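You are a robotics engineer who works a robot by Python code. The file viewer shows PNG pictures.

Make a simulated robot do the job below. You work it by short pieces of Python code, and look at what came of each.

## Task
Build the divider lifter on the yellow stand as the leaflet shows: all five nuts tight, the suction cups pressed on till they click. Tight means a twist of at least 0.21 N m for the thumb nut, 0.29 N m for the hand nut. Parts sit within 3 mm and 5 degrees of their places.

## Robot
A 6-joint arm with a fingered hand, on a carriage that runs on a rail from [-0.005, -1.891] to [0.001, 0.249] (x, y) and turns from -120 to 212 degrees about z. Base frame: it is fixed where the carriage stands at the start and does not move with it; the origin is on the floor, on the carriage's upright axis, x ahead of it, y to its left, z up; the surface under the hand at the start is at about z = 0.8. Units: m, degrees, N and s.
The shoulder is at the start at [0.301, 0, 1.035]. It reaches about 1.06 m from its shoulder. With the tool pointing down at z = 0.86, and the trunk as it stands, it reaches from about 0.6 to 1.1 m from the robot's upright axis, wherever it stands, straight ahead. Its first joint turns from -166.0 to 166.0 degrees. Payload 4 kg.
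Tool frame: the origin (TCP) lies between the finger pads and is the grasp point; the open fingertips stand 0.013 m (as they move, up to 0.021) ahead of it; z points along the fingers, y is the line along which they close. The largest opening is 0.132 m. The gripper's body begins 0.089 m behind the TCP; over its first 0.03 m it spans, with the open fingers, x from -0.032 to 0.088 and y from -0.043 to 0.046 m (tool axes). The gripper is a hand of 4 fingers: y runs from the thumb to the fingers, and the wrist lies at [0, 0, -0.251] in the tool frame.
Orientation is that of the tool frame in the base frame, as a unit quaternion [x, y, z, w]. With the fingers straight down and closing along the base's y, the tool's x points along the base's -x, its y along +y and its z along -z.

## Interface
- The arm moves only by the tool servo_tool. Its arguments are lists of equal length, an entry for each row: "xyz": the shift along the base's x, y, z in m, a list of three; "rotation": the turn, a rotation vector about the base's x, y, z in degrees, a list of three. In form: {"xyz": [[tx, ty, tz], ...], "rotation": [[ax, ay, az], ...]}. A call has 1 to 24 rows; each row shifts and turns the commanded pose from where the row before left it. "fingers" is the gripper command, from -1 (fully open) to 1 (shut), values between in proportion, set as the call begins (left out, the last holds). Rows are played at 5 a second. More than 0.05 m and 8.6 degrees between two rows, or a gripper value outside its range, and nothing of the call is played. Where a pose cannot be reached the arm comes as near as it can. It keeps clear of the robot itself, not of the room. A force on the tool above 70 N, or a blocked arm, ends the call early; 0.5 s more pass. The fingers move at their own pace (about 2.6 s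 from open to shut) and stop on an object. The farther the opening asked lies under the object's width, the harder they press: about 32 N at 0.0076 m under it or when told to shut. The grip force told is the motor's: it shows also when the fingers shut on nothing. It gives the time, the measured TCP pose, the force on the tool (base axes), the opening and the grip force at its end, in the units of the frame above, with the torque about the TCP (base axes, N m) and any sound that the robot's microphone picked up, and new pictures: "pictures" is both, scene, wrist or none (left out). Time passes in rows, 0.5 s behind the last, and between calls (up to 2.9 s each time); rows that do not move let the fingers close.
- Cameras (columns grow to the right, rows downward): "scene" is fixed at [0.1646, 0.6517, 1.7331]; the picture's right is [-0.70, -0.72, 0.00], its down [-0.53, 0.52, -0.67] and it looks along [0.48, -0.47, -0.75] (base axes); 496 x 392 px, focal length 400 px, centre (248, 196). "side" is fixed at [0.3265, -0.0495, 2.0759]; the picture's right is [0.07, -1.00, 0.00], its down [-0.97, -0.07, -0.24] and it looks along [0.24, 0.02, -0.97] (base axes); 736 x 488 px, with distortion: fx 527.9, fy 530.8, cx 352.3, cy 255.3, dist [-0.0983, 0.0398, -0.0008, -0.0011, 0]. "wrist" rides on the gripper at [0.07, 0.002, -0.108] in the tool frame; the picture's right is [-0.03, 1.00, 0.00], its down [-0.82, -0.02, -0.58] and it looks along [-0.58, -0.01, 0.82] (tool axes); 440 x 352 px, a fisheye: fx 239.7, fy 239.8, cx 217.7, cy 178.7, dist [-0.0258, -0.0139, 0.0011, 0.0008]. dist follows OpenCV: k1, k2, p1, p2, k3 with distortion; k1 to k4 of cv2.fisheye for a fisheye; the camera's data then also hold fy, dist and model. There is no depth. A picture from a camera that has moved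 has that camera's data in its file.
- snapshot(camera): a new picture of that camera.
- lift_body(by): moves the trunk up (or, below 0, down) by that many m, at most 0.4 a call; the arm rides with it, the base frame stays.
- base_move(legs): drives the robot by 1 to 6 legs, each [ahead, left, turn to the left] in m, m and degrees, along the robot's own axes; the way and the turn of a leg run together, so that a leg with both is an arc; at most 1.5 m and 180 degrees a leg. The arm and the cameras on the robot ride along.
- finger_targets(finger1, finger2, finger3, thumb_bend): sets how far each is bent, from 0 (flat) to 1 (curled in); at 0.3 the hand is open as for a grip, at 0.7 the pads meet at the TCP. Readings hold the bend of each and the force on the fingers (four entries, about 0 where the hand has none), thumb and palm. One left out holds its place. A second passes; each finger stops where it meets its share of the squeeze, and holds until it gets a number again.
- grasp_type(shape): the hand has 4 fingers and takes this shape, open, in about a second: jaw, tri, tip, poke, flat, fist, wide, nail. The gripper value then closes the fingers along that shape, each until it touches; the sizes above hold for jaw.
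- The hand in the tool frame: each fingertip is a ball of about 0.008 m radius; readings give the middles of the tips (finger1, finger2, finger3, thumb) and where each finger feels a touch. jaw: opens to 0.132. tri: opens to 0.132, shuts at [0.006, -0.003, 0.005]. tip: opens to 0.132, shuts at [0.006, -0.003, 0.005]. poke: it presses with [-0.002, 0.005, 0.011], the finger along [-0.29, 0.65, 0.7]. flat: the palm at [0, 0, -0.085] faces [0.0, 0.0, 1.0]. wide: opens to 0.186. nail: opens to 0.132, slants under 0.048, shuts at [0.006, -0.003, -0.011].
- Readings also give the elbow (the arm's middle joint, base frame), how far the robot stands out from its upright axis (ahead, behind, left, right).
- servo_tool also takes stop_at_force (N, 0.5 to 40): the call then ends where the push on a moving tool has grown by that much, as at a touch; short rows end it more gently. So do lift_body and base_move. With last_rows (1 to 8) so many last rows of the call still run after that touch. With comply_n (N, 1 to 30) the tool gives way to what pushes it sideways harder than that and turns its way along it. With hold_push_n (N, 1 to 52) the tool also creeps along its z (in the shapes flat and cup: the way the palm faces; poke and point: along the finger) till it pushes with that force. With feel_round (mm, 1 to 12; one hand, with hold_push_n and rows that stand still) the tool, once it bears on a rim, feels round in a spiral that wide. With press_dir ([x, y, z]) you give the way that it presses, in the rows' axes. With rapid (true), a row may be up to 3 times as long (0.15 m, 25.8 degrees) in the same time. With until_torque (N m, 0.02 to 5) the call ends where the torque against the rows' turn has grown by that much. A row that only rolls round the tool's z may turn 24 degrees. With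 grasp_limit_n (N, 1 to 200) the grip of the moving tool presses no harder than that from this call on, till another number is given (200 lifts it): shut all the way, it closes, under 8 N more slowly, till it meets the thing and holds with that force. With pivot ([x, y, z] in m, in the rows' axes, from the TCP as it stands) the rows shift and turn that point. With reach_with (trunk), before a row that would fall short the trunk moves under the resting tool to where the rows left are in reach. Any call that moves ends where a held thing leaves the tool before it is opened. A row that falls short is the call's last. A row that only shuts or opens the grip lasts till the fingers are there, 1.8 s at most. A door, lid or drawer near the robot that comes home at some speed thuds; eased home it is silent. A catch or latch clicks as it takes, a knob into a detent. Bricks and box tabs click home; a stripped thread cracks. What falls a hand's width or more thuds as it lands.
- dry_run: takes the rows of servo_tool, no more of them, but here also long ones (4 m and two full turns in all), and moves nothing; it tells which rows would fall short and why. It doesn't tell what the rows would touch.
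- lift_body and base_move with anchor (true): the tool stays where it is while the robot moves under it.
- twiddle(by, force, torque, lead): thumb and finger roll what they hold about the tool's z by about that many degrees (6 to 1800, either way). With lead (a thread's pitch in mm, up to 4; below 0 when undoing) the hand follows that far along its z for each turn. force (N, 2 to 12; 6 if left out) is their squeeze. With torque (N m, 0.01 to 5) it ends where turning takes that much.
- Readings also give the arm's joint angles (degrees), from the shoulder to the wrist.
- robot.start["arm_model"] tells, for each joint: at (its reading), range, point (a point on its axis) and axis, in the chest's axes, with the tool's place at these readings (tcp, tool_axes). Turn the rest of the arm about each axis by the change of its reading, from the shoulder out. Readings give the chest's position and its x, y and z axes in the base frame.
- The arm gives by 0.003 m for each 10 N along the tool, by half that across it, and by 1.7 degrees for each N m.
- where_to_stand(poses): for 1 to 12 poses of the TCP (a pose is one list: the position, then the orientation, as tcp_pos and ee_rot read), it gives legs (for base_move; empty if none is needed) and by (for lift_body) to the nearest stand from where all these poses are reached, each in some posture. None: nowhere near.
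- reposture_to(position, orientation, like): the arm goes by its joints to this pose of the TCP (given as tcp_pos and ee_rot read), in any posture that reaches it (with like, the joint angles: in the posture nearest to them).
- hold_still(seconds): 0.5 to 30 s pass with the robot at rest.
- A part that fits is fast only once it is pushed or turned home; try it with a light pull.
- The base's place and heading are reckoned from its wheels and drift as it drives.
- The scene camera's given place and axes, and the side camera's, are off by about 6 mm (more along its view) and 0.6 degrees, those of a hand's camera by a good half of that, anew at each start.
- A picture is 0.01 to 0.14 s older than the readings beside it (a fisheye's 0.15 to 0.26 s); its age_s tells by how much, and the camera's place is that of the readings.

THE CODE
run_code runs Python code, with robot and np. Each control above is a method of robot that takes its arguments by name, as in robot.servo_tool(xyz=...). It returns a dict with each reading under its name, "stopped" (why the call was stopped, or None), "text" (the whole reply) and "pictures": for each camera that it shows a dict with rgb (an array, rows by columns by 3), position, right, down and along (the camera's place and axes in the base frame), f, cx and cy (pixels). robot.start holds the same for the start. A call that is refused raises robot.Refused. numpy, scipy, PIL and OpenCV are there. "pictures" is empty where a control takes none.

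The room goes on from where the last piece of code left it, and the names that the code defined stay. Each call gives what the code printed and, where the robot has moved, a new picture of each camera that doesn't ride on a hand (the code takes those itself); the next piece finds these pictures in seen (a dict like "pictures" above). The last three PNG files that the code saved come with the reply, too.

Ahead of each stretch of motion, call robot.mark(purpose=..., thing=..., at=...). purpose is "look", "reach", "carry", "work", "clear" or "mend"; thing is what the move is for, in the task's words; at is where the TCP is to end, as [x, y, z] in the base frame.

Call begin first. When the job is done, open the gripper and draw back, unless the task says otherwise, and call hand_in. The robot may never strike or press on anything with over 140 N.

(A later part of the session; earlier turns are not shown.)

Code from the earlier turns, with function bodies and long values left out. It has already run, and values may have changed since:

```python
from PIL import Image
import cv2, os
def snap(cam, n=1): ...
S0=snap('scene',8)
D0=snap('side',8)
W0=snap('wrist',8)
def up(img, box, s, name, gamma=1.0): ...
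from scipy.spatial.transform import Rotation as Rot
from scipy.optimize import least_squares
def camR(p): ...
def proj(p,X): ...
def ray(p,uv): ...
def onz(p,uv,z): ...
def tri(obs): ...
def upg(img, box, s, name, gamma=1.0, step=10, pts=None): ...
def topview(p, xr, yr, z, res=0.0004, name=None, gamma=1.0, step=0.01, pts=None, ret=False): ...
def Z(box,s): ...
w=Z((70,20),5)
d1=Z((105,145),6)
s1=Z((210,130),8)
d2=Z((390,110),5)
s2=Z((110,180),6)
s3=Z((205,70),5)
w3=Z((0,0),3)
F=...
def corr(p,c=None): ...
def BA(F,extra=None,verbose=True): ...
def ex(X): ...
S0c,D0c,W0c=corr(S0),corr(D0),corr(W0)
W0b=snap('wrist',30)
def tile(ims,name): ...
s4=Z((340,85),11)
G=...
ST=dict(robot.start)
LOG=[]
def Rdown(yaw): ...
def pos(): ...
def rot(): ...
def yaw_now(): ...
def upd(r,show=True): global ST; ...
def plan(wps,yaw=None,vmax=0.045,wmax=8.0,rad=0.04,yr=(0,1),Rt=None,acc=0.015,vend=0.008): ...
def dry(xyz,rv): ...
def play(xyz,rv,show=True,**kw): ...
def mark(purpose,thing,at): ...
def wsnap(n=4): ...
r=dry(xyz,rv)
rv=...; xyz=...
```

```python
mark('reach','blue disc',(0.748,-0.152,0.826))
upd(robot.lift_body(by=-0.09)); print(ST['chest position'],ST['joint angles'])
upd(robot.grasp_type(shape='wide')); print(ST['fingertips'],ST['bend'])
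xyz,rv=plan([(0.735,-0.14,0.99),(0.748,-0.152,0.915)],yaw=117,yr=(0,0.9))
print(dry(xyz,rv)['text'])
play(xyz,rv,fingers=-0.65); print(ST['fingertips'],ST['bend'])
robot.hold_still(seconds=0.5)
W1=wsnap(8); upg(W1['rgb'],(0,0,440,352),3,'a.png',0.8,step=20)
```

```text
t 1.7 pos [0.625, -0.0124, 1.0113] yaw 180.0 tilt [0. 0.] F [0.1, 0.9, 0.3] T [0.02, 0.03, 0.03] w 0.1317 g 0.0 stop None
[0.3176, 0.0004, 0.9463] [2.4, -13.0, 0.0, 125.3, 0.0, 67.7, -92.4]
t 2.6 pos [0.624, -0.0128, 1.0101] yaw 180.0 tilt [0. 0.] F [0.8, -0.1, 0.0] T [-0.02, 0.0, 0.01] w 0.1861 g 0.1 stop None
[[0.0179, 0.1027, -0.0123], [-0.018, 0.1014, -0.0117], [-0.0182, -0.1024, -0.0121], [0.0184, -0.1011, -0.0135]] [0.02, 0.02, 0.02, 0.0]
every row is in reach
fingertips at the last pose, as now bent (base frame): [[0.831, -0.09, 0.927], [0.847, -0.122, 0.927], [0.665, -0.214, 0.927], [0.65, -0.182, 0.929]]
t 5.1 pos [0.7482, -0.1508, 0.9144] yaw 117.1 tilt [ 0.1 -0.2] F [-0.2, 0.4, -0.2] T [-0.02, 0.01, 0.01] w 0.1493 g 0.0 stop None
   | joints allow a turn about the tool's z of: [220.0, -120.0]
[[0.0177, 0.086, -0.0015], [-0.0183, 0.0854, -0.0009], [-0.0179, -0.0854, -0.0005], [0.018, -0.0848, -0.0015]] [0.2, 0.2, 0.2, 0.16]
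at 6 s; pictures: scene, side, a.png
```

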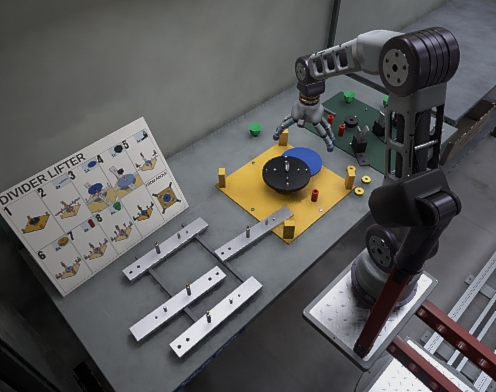

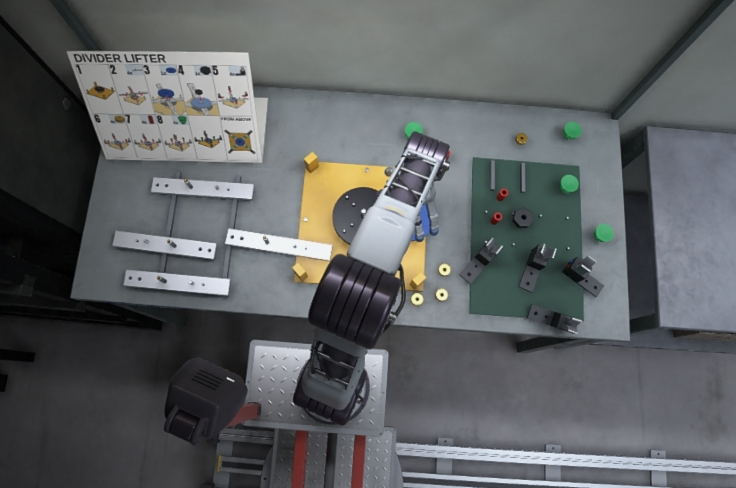

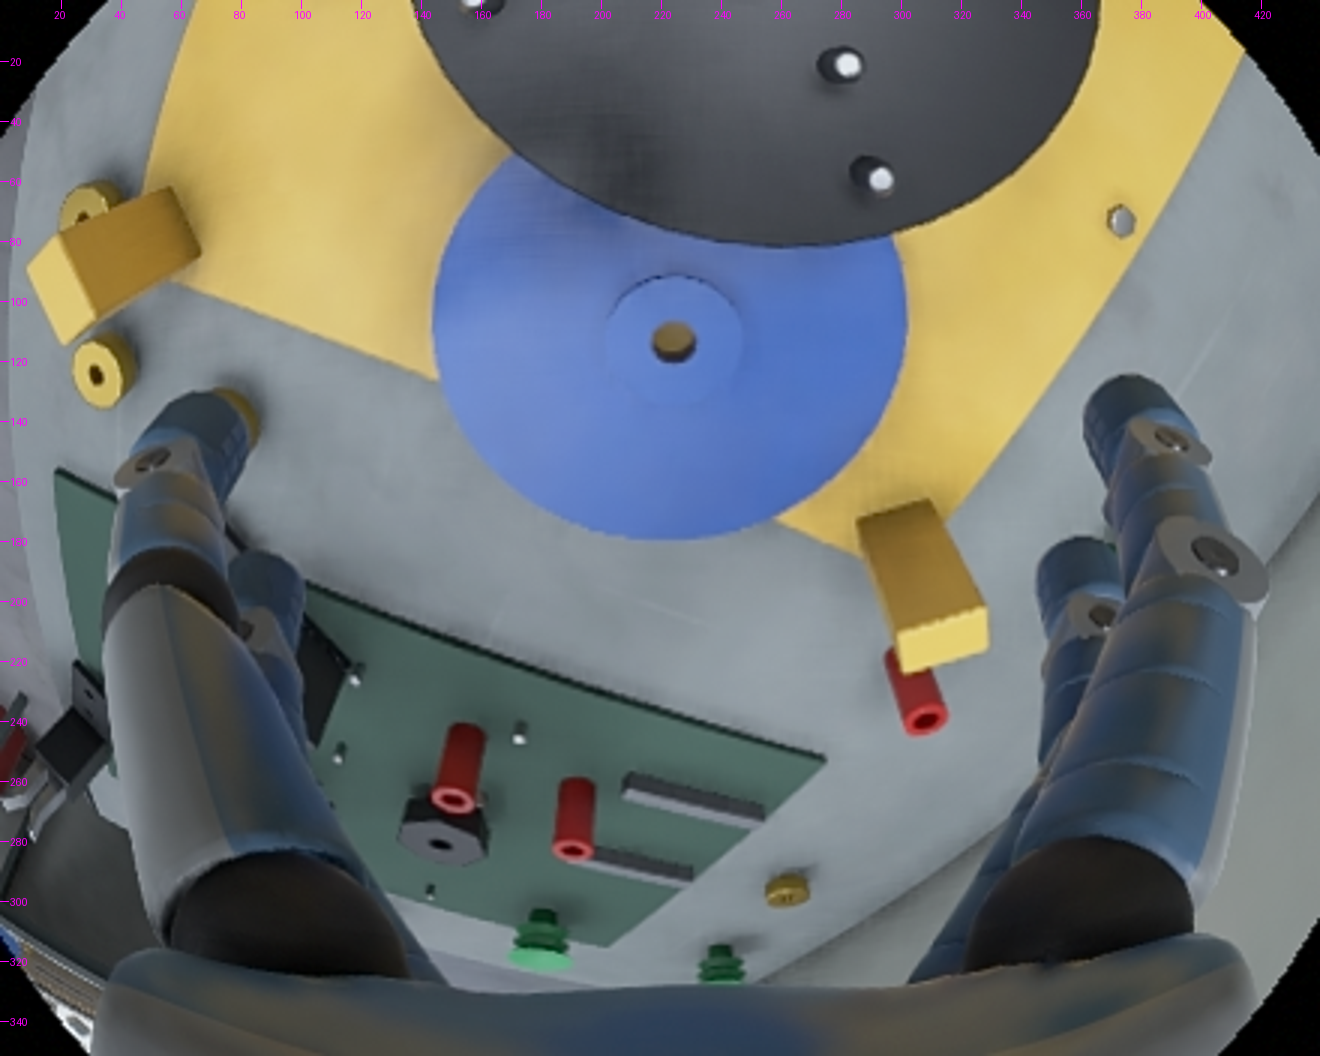

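```python
F['pm_i'].append((W1,w3(848,64))); F['pm_o'].append((W1,w3(881,178))); F['disc'].append((W1,w3(674,342)))
F['scr_f'].append((W1,w3(1122,220))); F['n2'].append((W1,w3(96,375))); F['sl2'].append((W1,w3(926,719)))
F['sl3'].append((W1,w3(573,850))); F['sl4'].append((W1,w3(453,799))); F['hn'].append((W1,w3(441,844)))
F['post_pm'].append((W1,w3(944,640))); F['post_mm'].append((W1,w3(63,288)))
F['n4']=[(D0,d2(659,141)),(W1,w3(788,898))]
PT=BA(F,ex)
def crop(p,c,h,s,gamma=0.7):
    x0,y0=int(c[0]-h),int(c[1]-h); a=np.pad(p['rgb'],((100,100),(100,100),(0,0)))[y0+100:y0+100+2*h,x0+100:x0+100+2*h]
    a=(255*(a/255.0)**gamma).astype(np.uint8)
    return Image.fromarray(a).resize((2*h*s,2*h*s),Image.BICUBIC)
tile([crop(W1,w3(104,372),22,10),crop(W1,w3(788,885),22,10),crop(W1,w3(541,938),22,10)],'a.png')
tile([crop(W1,w3(441,825),22,10),crop(W1,w3(916,690),22,10),crop(W1,w3(800,750),22,10)],'b.png')
```

```text
scene [-2.2 -1.1 -0.5] [ 0.24 -0.32  0.02]
side [-1.1  0.2 -5. ] [-0.27 -0.12 -0.05]
wrist [-2.2  0.4  6.4] [-0.34  0.02 -0.07]
stud [ 0.7217 -0.0426  0.9062] [(-0.0, -0.1), (-0.1, -0.1)]
mm_o [ 0.6787 -0.0848  0.8778] [(-0.1, -0.0), (-0.2, 0.2)]
mm_i [ 0.6957 -0.0683  0.8778] [(-0.0, -0.0), (-0.1, 0.0)]
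mp_o [0.6792 0.0001 0.8778] [(-0.0, -0.0), (-0.1, 0.1)]
mp_i [ 0.6962 -0.017   0.8778] [(-0.1, -0.1), (-0.2, 0.0)]
pm_o [ 0.7639 -0.0856  0.8777] [(0.2, 0.0), (-0.1, -0.3), (-0.1, 0.0)]
pm_i [ 0.747  -0.0685  0.8777] [(-0.1, -0.0), (0.2, 0.0), (0.0, -0.0)]
pp_o [ 0.7635 -0.0004  0.8776] [(0.1, 0.0), (0.2, -0.1)]
pp_i [ 0.7469 -0.0172  0.8777] [(0.0, -0.1), (-0.0, -0.1)]
scr_n [ 0.5763 -0.0421  0.8081] [(-0.1, -0.1), (-0.2, 0.0)]
scr_l [0.7215 0.1023 0.808 ] [(0.1, 0.1), (0.1, -0.1), (0.1, 0.1)]
scr_f [ 0.8667 -0.0429  0.8082] [(0.5, 0.0), (-0.0, -0.2), (-0.1, 0.1)]
n1 [ 0.5394 -0.1877  0.813 ] [(0.1, 0.0), (0.1, -0.1), (0.0, 0.0)]
n2 [ 0.5544 -0.2475  0.813 ] [(-0.0, 0.0), (0.1, -0.1), (-0.1, 0.0), (0.0, -0.0)]
n3 [ 0.617  -0.2519  0.8131] [(-0.0, 0.1), (0.1, 0.3), (-0.0, -0.0)]
sl1 [ 0.6176 -0.0605  0.8461] [(-0.0, -0.0), (-0.0, -0.0)]
sl2 [ 0.9185 -0.2451  0.8344] [(0.2, -0.1), (0.1, -0.3), (0.0, -0.0), (-0.1, -0.0)]
sl3 [ 0.8186 -0.3923  0.8417] [(-0.6, 0.1), (0.1, 0.2), (-0.0, 0.1)]
sl4 [ 0.7539 -0.3764  0.8417] [(-0.1, 0.3), (0.1, 0.5), (-0.0, 0.3), (0.1, 0.0)]
hn [ 0.7609 -0.4451  0.8306] [(-0.0, -0.1), (-0.0, 0.1), (-0.0, -0.0), (0.0, 0.1)]
cup1 [ 0.9754 -0.1584  0.8324] [(-0.0, 0.1), (0.0, 0.2), (0.0, -0.0)]
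cup4 [ 0.7354 -0.6518  0.8324] [(0.2, 0.0), (-0.0, -0.1)]
disc [ 0.7547 -0.1545  0.8195] [(0.1, 0.0), (-0.1, 0.2), (0.0, 0.1)]
A_h1 [0.6597 0.2793 0.8218] [(-0.0, -0.0), (-0.0, -0.1), (-0.0, 0.0)]
A_h2 [0.6576 0.2551 0.8216] [(-0.0, 0.1), (0.1, 0.0), (-0.1, 0.1)]
A_post [0.6518 0.1893 0.8672] [(0.0, 0.4), (0.1, 0.1), (0.0, 0.3)]
B_h1 [0.6214 0.3316 0.8222] [(-0.1, -0.2), (-0.1, -0.2), (-0.1, -0.0)]
B_h2 [0.6228 0.3558 0.8223] [(-0.1, -0.2), (-0.0, -0.2), (-0.3, -0.1)]
B_post [0.6262 0.4201 0.8673] [(0.2, 0.1), (0.1, 0.3), (0.3, -0.1)]
C_h1 [0.5377 0.5208 0.8214] [(-0.0, -0.0), (0.0, 0.0)]
C_h2 [0.5372 0.4968 0.8214] [(0.0, -0.0), (-0.0, -0.0)]
C_post [0.5359 0.4307 0.8688] [(0.1, 0.1), (-0.0, -0.2)]
D_h1 [0.7835 0.4919 0.8213] [(0.1, 0.5), (0.1, 0.1), (0.1, 0.1)]
D_h2 [0.7837 0.4675 0.8214] [(0.0, -0.0), (0.0, 0.1), (0.1, -0.1)]
D_post [0.7836 0.4028 0.8677] [(-0.0, 0.0), (-0.1, -0.1), (0.0, 0.2)]
post_pp [0.8633 0.0977 0.8656] [(-0.3, -0.1), (0.0, 0.1), (-0.4, -0.1)]
post_mm [ 0.5791 -0.1842  0.8651] [(-0.1, -0.1), (-0.1, -0.1), (0.1, -1.0), (-0.1, -0.1)]
post_pm [ 0.8635 -0.1858  0.8657] [(0.1, -0.4), (0.3, -0.0), (0.5, -0.3), (0.1, -0.1)]
n4 [ 0.9867 -0.4483  0.8128] [(-0.0, -0.1), (-0.0, -0.0)]
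at 6 s; pictures: a.png, b.png
```

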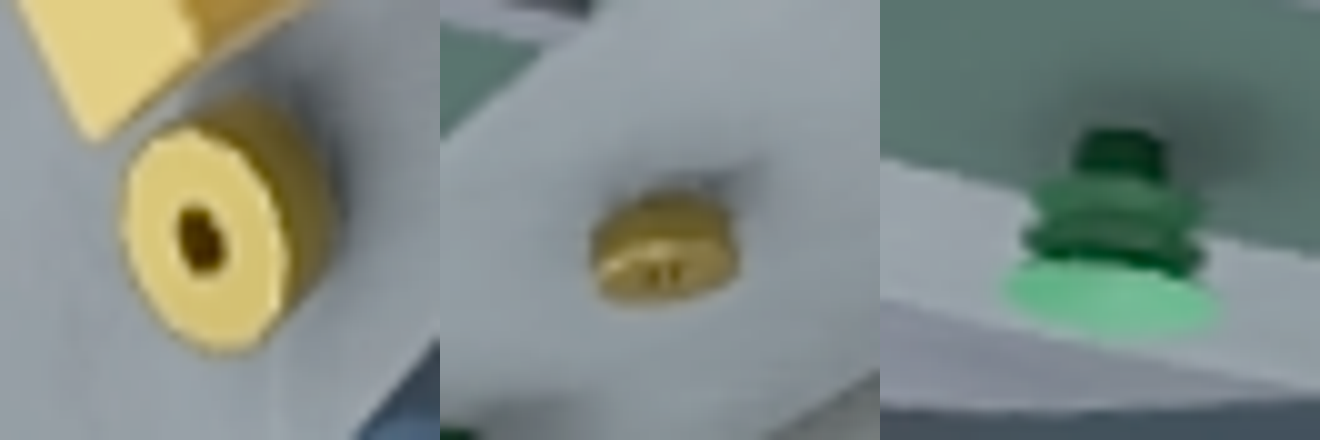

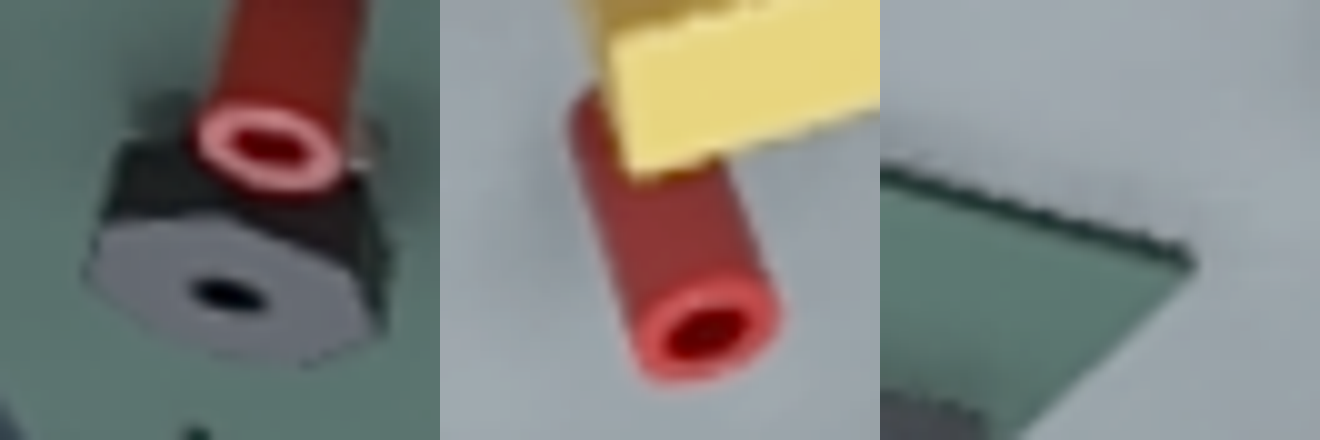

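```python
def edge_pts(p,C,r,z,angs,w=0.004,ch=None):
    # radial sub-pixel edges of a level circle
    img=p['rgb'].astype(np.float32); out=[]
    for a in angs:
        d=np.array([np.cos(np.radians(a)),np.sin(np.radians(a))]); t=np.linspace(r-w,r+w,81)
        X=np.c_[C[0]+t*d[0],C[1]+t*d[1],np.full(81,z)]; uv=proj(p,X).astype(np.float32)
        v=cv2.remap(img,uv[:,0][None],uv[:,1][None],cv2.INTER_CUBIC)[0]
        v=cv2.GaussianBlur(v,(1,0),0,sigmaY=2) if False else v
        from scipy.ndimage import gaussian_filter1d
        g=np.linalg.norm(gaussian_filter1d(v,3,axis=0,order=1),axis=1) if ch is None else gaussian_filter1d(ch(v),3,order=1)
        i=np.argmax(g[3:-3])+3; out.append(X[i,:2])
    return np.array(out)
def fitcircle(P,r=None):
    if r is None:
        s=least_squares(lambda x:np.linalg.norm(P-x[:2],axis=1)-x[2],[*P.mean(0),0.02],loss='soft_l1',f_scale=0.0003); return s.x,np.std(s.fun)
    s=least_squares(lambda x:np.linalg.norm(P-x[:2],axis=1)-r,[*P.mean(0)],loss='soft_l1',f_scale=0.0003); return s.x,np.std(s.fun)
for z in (0.813,0.815,0.817,0.819):
    print(z,fitcircle(edge_pts(corr(W1),(0.7547,-0.1545),0.071,z,np.arange(-190,30,5))),fitcircle(edge_pts(corr(W0b),(0.7547,-0.1545),0.071,z,np.arange(-130,30,5))))
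xyz,rv=plan([(0.7547,-0.1545,0.89),(0.7547,-0.1545,0.820)],yaw=117,vmax=0.03,vend=0.004)
play(xyz,rv)
def still(n,**kw): return upd(robot.servo_tool(xyz=[[0,0,0]]*n,rotation=[[0,0,0]]*n,**kw))
still(6,hold_push_n=3); print(ST['fingertips'],ST['finger forces'])
W2=wsnap(4); upg(W2['rgb'],(0,0,440,352),3,'a.png',0.8,step=20)
```

```text
0.813 (array([ 0.75487173, -0.15625215,  0.07295592]), 0.00021516568452319382) (array([ 0.75556533, -0.15594178,  0.07276594]), 0.00035137517988020184)
0.815 (array([ 0.75459022, -0.15664455,  0.07218749]), 0.000245734144767609) (array([ 0.75574434, -0.15691749,  0.07128269]), 0.0004891660857656859)
0.817 (array([ 0.75420047, -0.15601476,  0.07150414]), 0.0002987966704075445) (array([ 0.75494009, -0.15660828,  0.07060934]), 0.0005616579448952364)
0.819 (array([ 0.75380069, -0.1554006 ,  0.07076166]), 0.00028104410887023204) (array([ 0.75425788, -0.15633305,  0.06980883]), 0.0005466558071168698)
t 6.9 pos [0.755, -0.1548, 0.8196] yaw 117.1 tilt [-0.5  0.2] F [0.2, -0.2, 0.0] T [0.01, 0.03, 0.04] w 0.1493 g 0.0 stop None
   | joints allow a turn about the tool's z of: [220.0, -120.0]
t 8.5 pos [0.7539, -0.1557, 0.8146] yaw 117.1 tilt [-0.4  0.2] F [0.3, -0.2, 0.5] T [0.0, -0.06, 0.03] w 0.1494 g 0.1 stop None
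   | mean force: [-0.09, -0.01, -0.08]
   | touch: [[0.0179, 0.0859, 0.0069], [-0.0182, 0.085, 0.0057], -, -]
   | joints allow a turn about the tool's z of: [220.0, -120.0]
[[0.0177, 0.086, -0.0015], [-0.0183, 0.0854, -0.0009], [-0.0179, -0.0854, -0.0005], [0.018, -0.0848, -0.0015]] [0.5, 0.6, 0.0, 0.0, 0.0, 0.0]
at 9 s; pictures: scene, side, a.png
```

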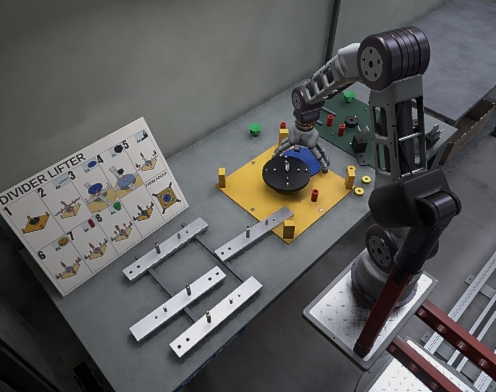

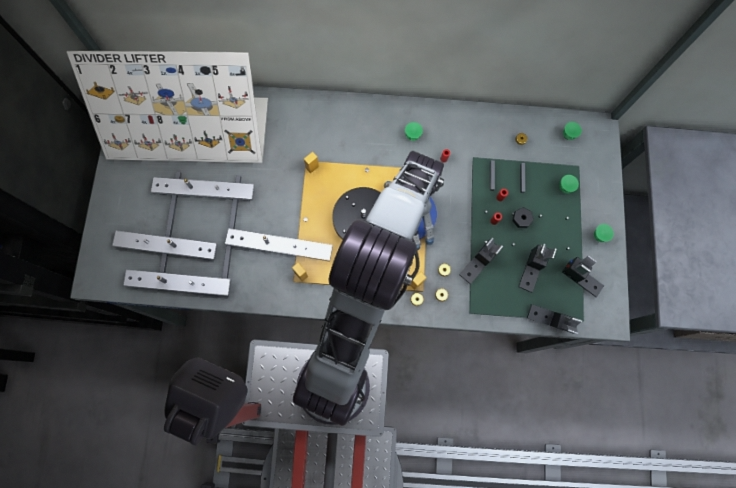

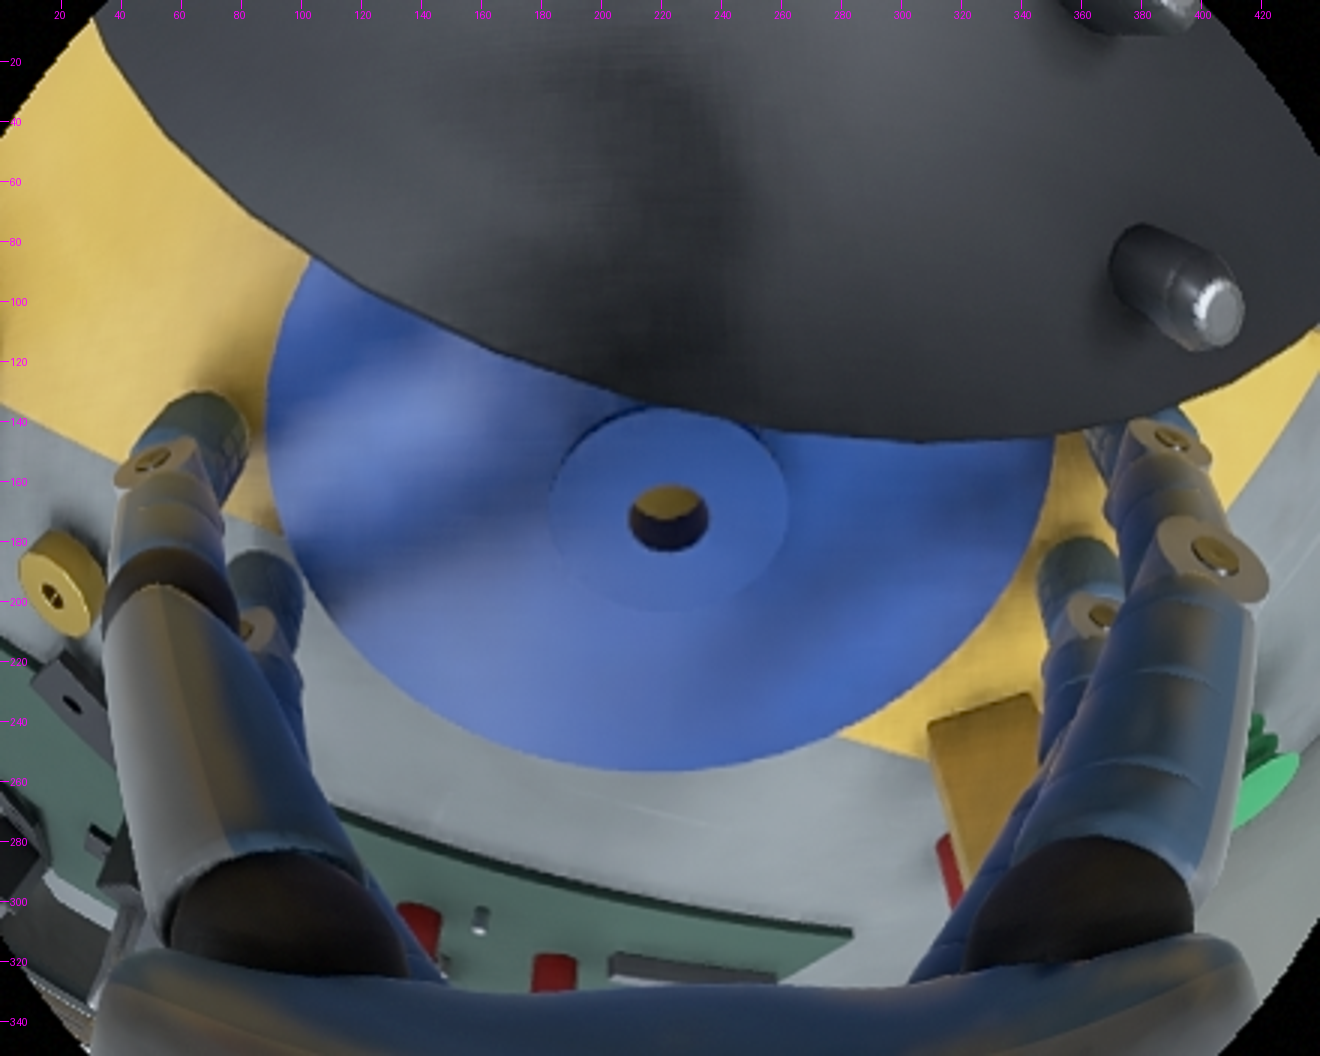

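```python
def step(d,rv=(0,0,0),n=1,extra=0,**kw):
    return play([np.array(d,float)/n]*n+[[0,0,0]]*extra,[np.array(rv,float)/n]*n+[[0,0,0]]*extra,**kw)
step((0.0005,0.0,0.0045),n=1,extra=5,fingers=1,grasp_limit_n=20)
print(ST['fingertips'],ST['finger forces'],ST['bend'])
W3=wsnap(4); upg(W3['rgb'],(0,0,440,352),3,'a.png',0.8,step=20)
```

```text
t 10.1 pos [0.7565, -0.1543, 0.8202] yaw 117.1 tilt [-0.1  0.2] F [0.1, -1.0, 2.1] T [0.0, -0.06, 0.09] w 0.1296 g 20.0 stop None
   | mean force: [-0.06, -0.24, 1.42]
   | touch: [[0.0175, 0.0689, 0.0047], [-0.0171, 0.0689, 0.0041], [-0.0149, -0.0695, 0.0012], [0.0186, -0.0698, 0.0008]]
   | joints allow a turn about the tool's z of: [220.0, -120.0]
[[0.0179, 0.0735, 0.0047], [-0.0179, 0.0741, 0.0048], [-0.018, -0.0742, 0.0053], [0.0189, -0.0744, 0.0038]] [18.3, 17.2, 18.0, 0.0, 17.8, 0.1] [0.3, 0.3, 0.3, 0.31]
at 10 s; pictures: scene, side, a.png
```

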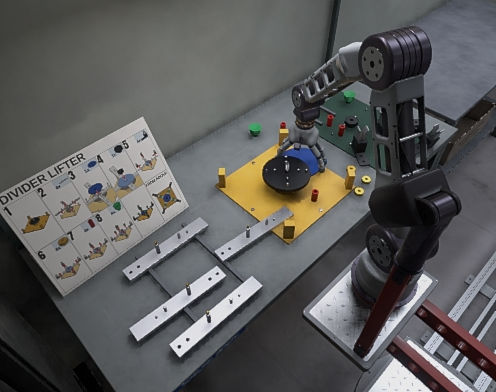

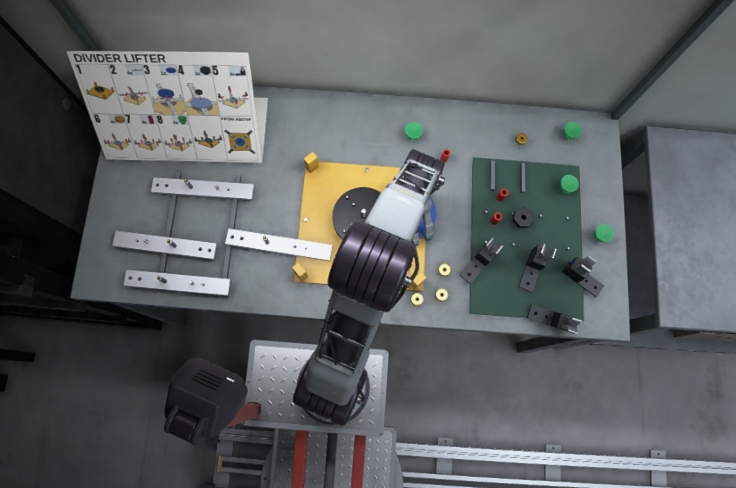

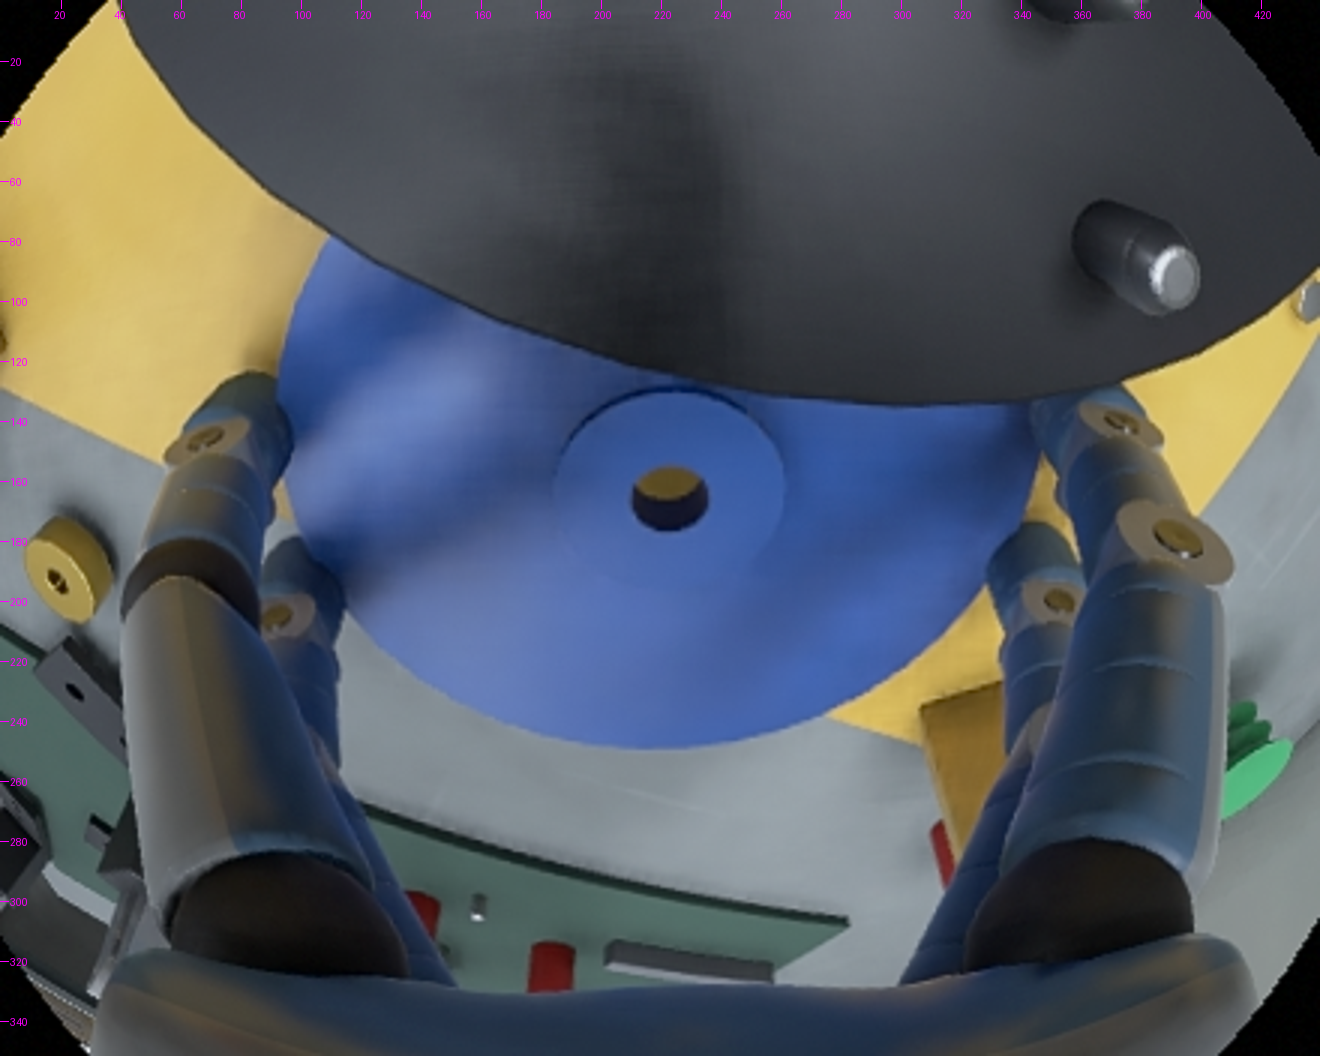

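```python
mark('carry','blue disc',(0.97,0.0,0.812))
xyz,rv=plan([(0.756,-0.156,0.833),(0.742,-0.201,0.838),(0.742,-0.203,0.88)],vmax=0.02,rad=0.012)
play(xyz,rv); print(ST['finger forces'])
if not ST['stopped']:
    xyz,rv=plan([(0.745,-0.20,0.945),(0.96,-0.01,0.945),(0.97,0.0,0.86),(0.97,0.0,0.825)],yaw=180,yr=(0.12,0.8),vend=0.005)
    print(dry(xyz,rv)['text']); play(xyz,rv); print(ST['finger forces'])
W4=wsnap(4); upg(W4['rgb'],(0,0,440,352),3,'a.png',0.8,step=20)
```

```text
t 12.3 pos [0.7408, -0.2023, 0.8821] yaw 116.9 tilt [0. 0.] F [0.2, -0.4, 0.0] T [-0.04, 0.0, -0.01] w 0.0651 g 0.0 stop stopped in row 6: the held thing left the tool; the commanded pose is now the measured one
   | joints allow a turn about the tool's z of: [220.0, -120.0]
   | stopped in row 6: the held thing left the tool; the commanded pose is now the measured one
[0.1, 0.0, 0.1, 0.0, 0.0, 0.1]
at 13 s; pictures: scene, side, a.png
```

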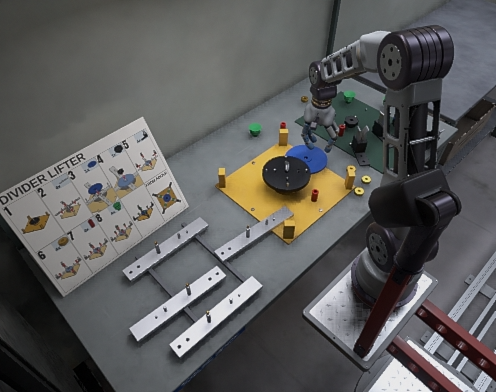

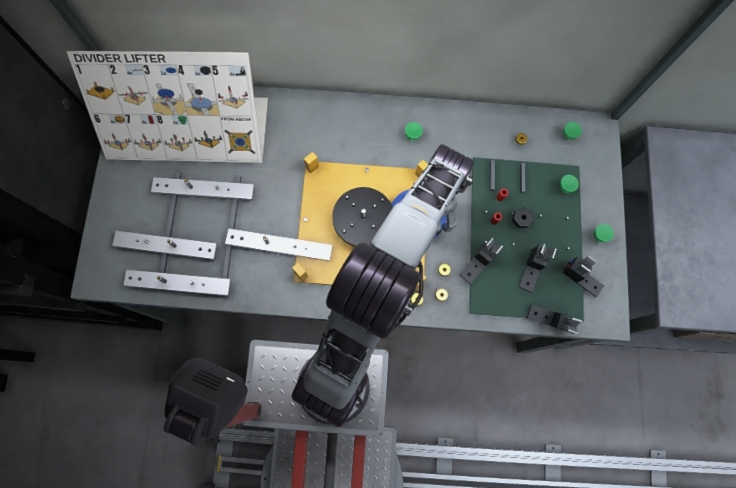

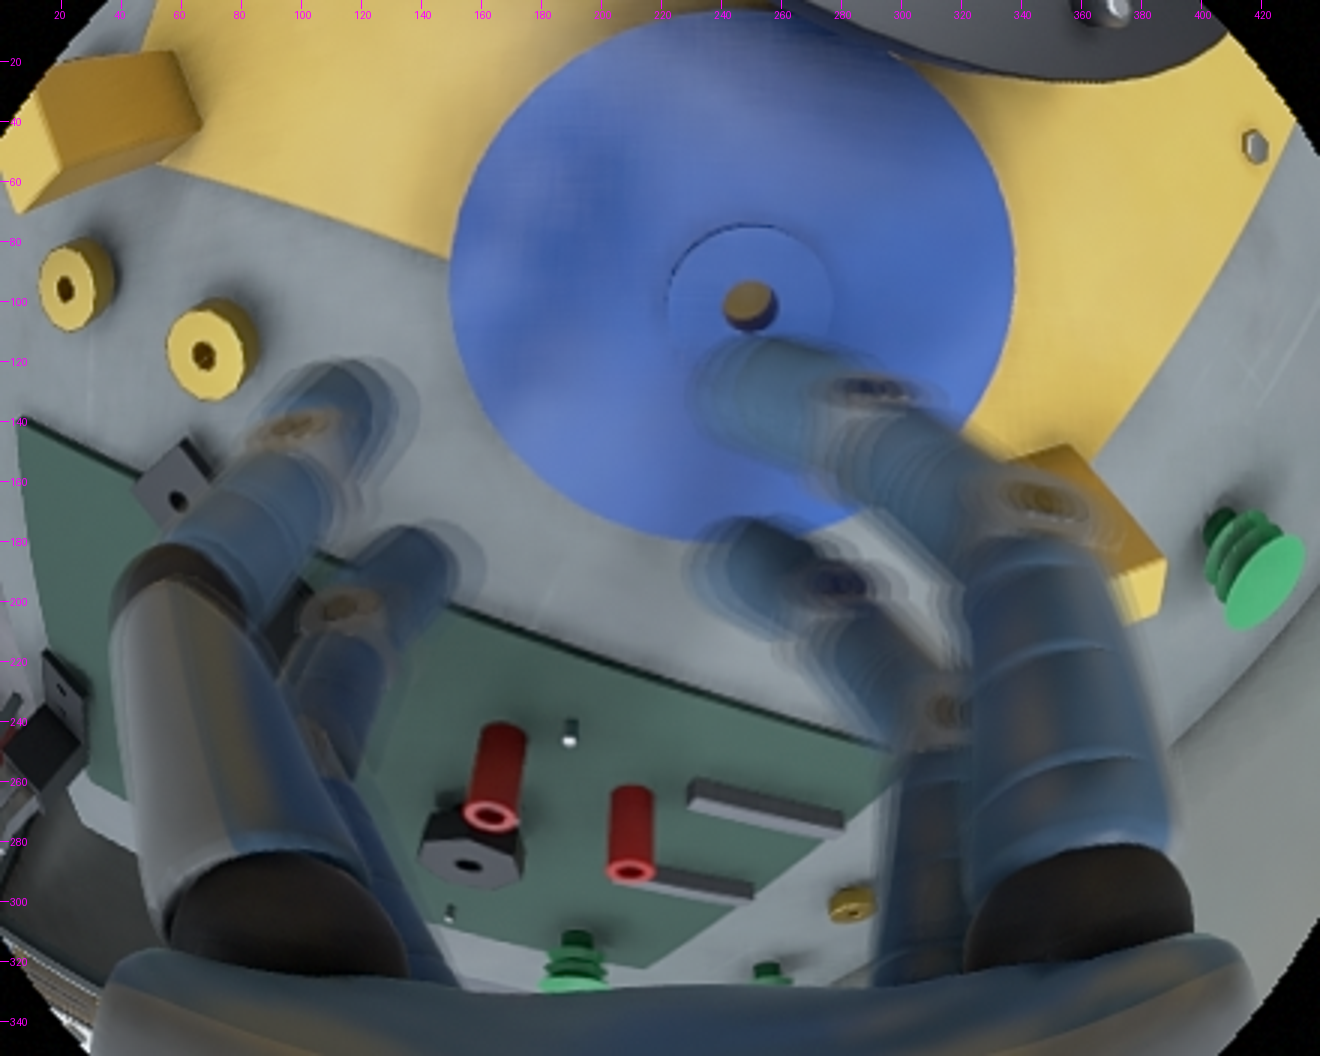

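```python
tile([crop(W2,(222,168),45,7,0.6),crop(W3,(222,163),45,7,0.6)],'a.png')
tile([crop(W3,(92,150),40,8,0.7),crop(W3,(352,150),40,8,0.7)],'b.png')
W5=wsnap(4); upg(W5['rgb'],(0,0,440,352),3,'c.png',0.8,step=20)
for p in (W1,W2,W3,W4,W5):
    Rc=p['R'].T@camR(p); print(np.round(p['R'].T@(p['position']-p['tcp']),4),np.round(Rot.from_matrix(Rc).as_euler('xyz',degrees=True),2))
```

```text
[ 0.0698  0.0026 -0.1073] [-35.18   0.    91.45]
[ 0.0721  0.0029 -0.1088] [-35.43  -0.01  91.47]
[ 0.0705  0.0018 -0.1083] [-35.17  -0.04  91.49]
[ 0.0695  0.0002 -0.1076] [-35.32  -0.1   91.3 ]
[ 0.0695  0.0002 -0.1076] [-35.33  -0.1   91.3 ]
at 15 s; pictures: a.png, b.png, c.png
```

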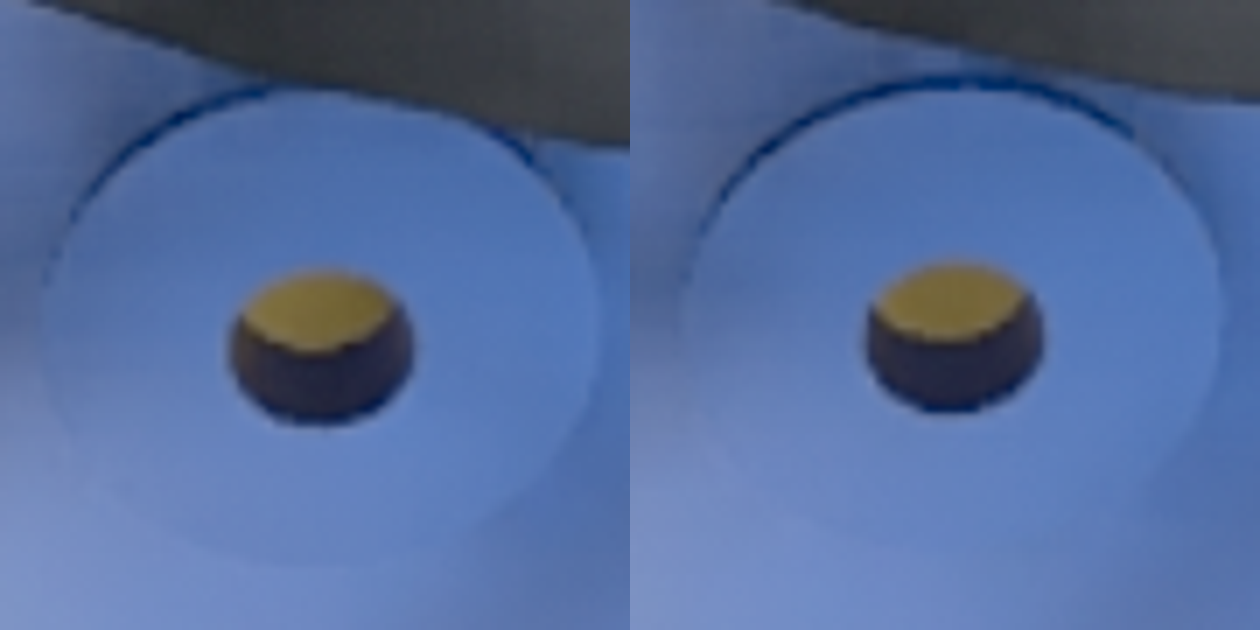

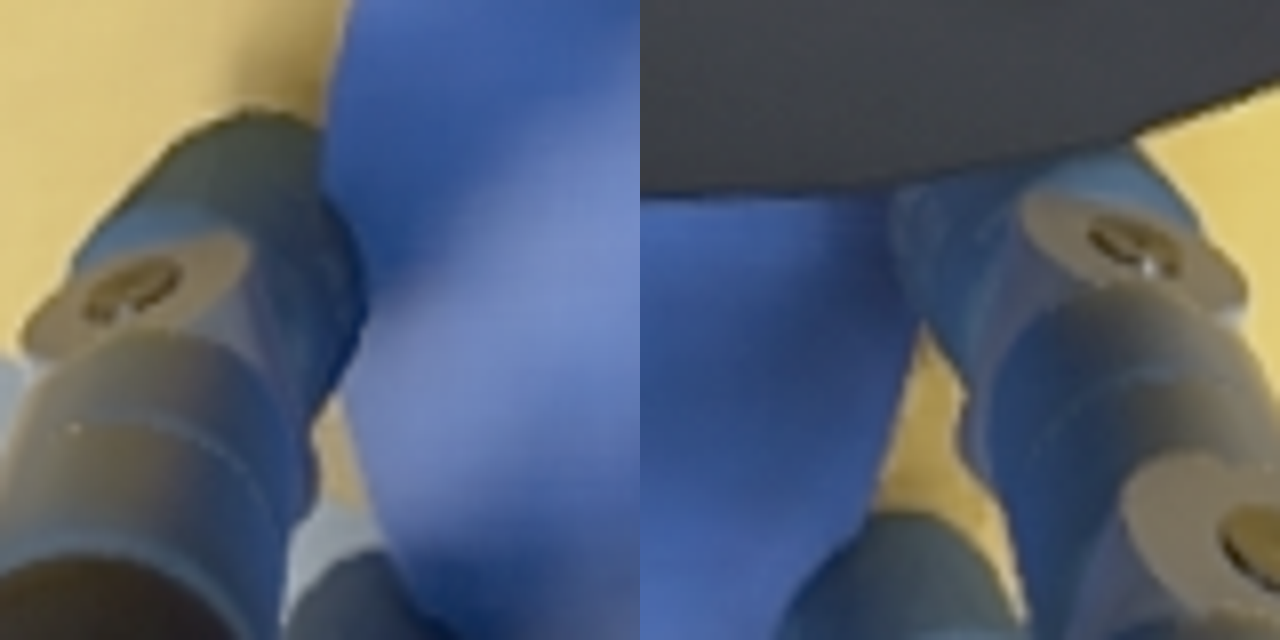

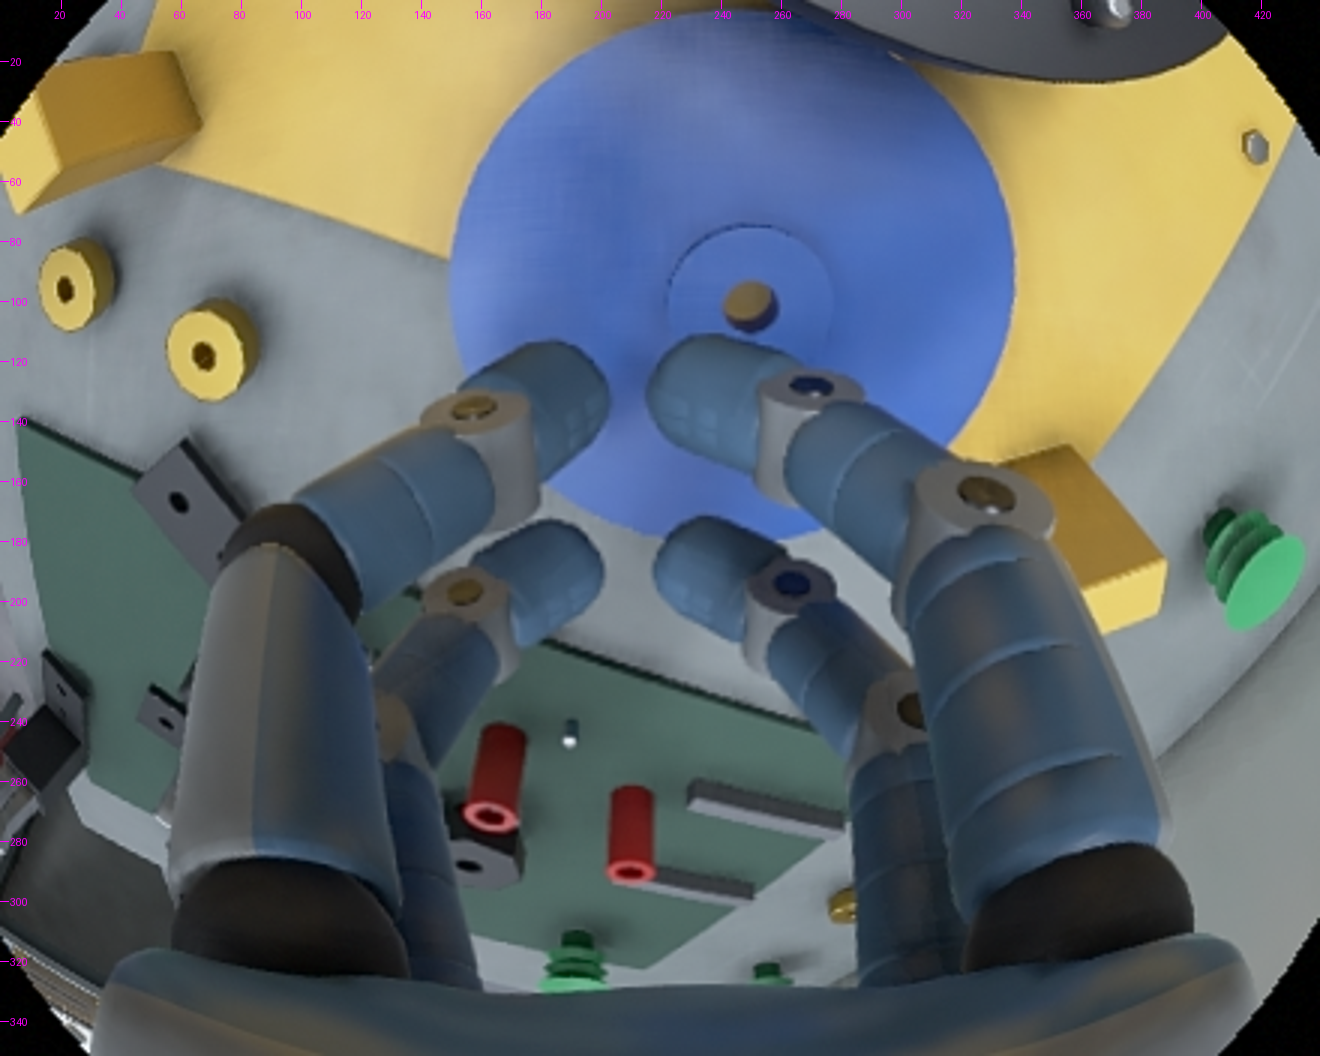

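```python
S1=snap('scene',8); S1['cam']='scene'; D1=snap('side',8); D1['cam']='side'
S1c=corr(S1)
ang=np.radians(np.arange(0,360,6)); HC=np.array([0.7214,-0.0427])
def circ(C,r,z,n=60): 
    a=np.linspace(0,2*np.pi,n,endpoint=False); return np.c_[C[0]+r*np.cos(a),C[1]+r*np.sin(a),np.full(n,z)]
upg(S1['rgb'],(250,135,340,210),13,'a.png',0.45,pts=np.r_[proj(S1c,circ(HC,0.045,0.808)),proj(S1c,circ(HC,0.075,0.8657))])
for z in (0.813,0.815,0.817,0.819):
    c0=onz(corr(W5),w3(750,306),z+0.002)
    print(z,c0,fitcircle(edge_pts(corr(W5),c0,0.071,z,np.r_[np.arange(-190,-110,4),np.arange(10,50,4),np.arange(120,170,4)])),
      fitcircle(edge_pts(corr(W2),(0.7545,-0.155),0.071,z,np.r_[np.arange(-165,-20,4)])))
topview(corr(W5),(0.55,0.95),(-0.40,-0.08),0.808,res=0.0004,name='b.png',step=0.02,gamma=0.7)
print(ST['trunk travel left (down, up)'])
```

```text
0.813 [ 0.75251199 -0.18177566  0.815     ] (array([ 0.7514815 , -0.18137559,  0.0733226 ]), 0.0014979553922807695) (array([ 0.7548078 , -0.1470631 ,  0.07783764]), 0.0022292330893850325)
0.815 [ 0.75200217 -0.18134021  0.817     ] (array([ 0.75095415, -0.18123958,  0.07263749]), 0.0013037118066230884) (array([ 0.75447268, -0.15531313,  0.07417985]), 0.0013949366649098963)
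0.817 [ 0.75149235 -0.18090476  0.819     ] (array([ 0.75044646, -0.1807978 ,  0.07177306]), 0.0011804244434992076) (array([ 0.75370171, -0.15817908,  0.07121778]), 0.00018497375706189308)
0.819 [ 0.75098254 -0.18046931  0.821     ] (array([ 0.7499566 , -0.18046994,  0.07099074]), 0.0011822189866513822) (array([ 0.75304403, -0.157348  ,  0.06964249]), 0.00023733581720054002)
[-0.26, 0.368]
at 15 s; pictures: a.png, b.png
```

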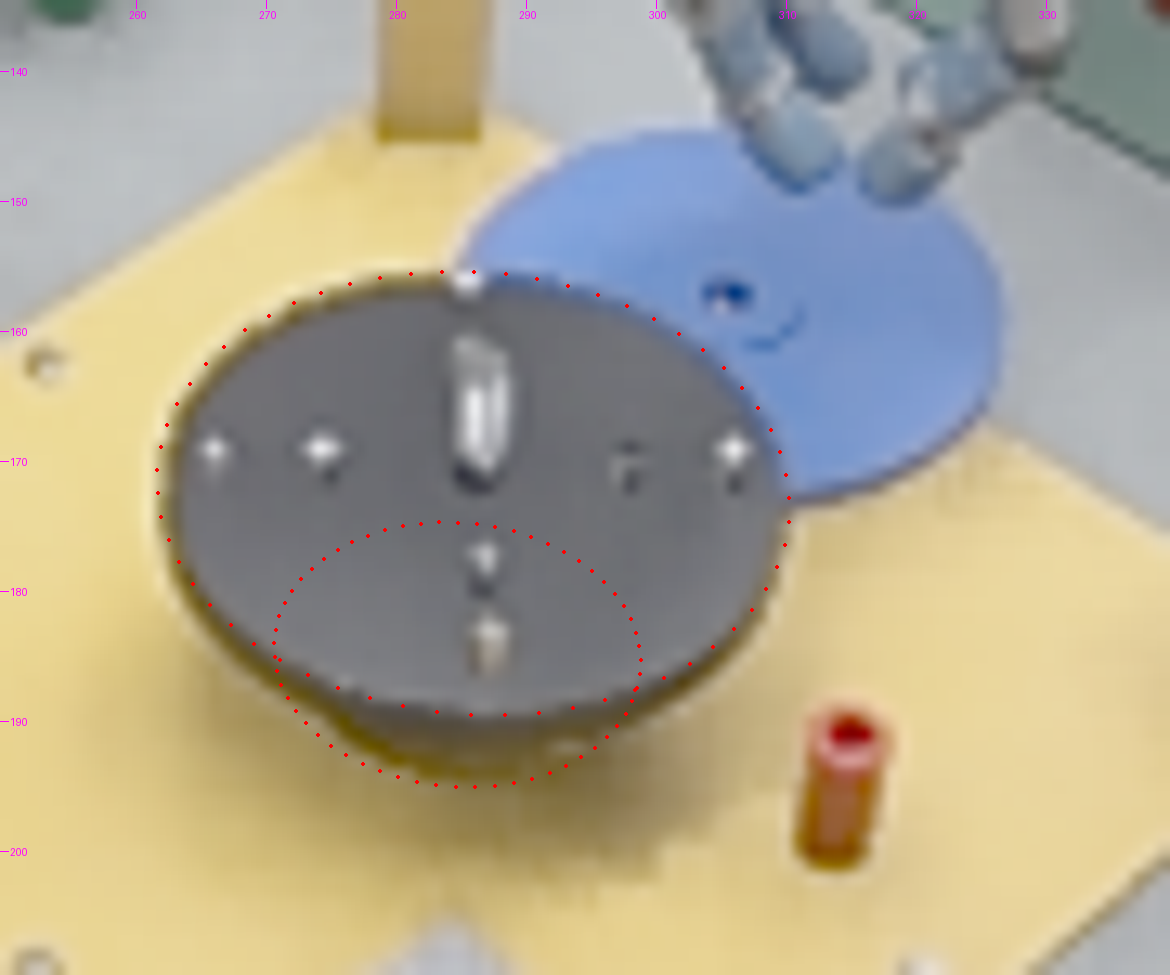

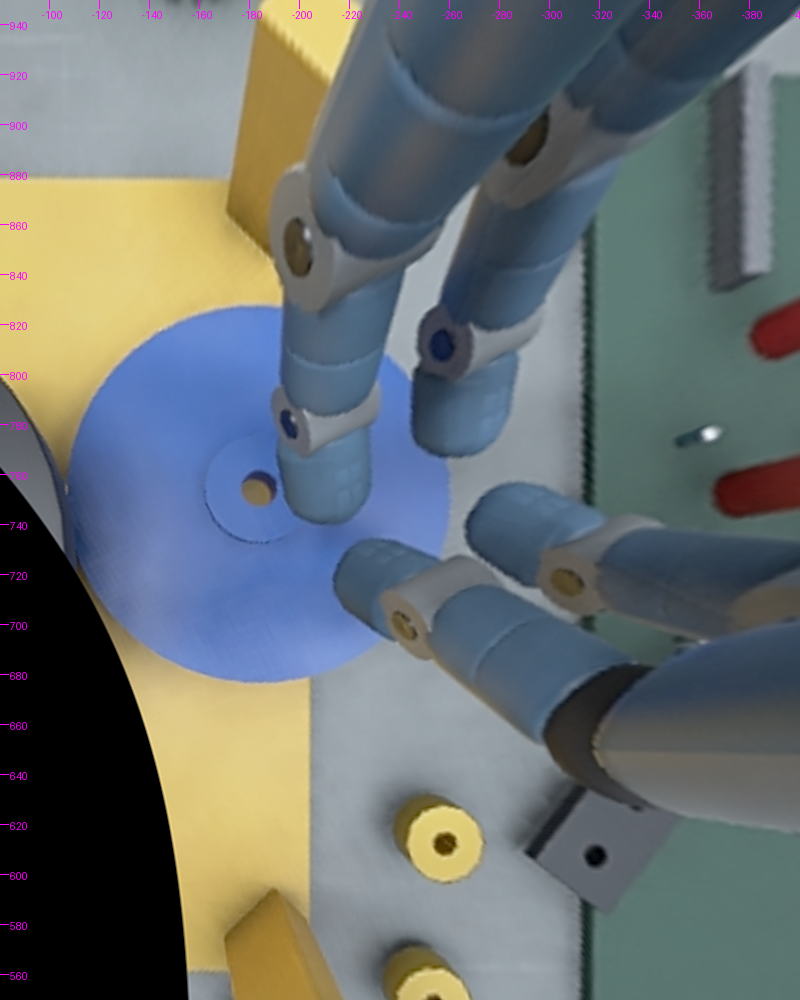

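```python
mark('mend','blue disc',(0.7505,-0.181,0.820))
step((0.7505,-0.181,0.880)-pos(),n=4,extra=6,fingers=-0.65); print(ST['fingertips'])
if ST['width']>0.145:
    xyz,rv=plan([(0.7505,-0.181,0.8195)],vmax=0.025,vend=0.004); play(xyz,rv)
    still(7,fingers=1,grasp_limit_n=7,hold_push_n=2); print(ST['fingertips'],ST['finger forces'])
W6=wsnap(4); upg(W6['rgb'],(0,0,440,352),3,'a.png',0.8,step=20)
```

```text
t 17.5 pos [0.751, -0.1808, 0.8797] yaw 116.9 tilt [0. 0.] F [0.0, 0.3, 0.1] T [0.05, 0.0, 0.0] w 0.1427 g 0.0 stop None
   | mean force: [-0.16, 0.12, -0.09]
   | joints allow a turn about the tool's z of: [220.0, -120.0]
[[0.0175, 0.0838, 0.0005], [-0.0179, 0.0838, -0.0005], [-0.0173, -0.0845, -0.0003], [0.0182, -0.0858, -0.0012]]
at 18 s; pictures: scene, side, a.png
```

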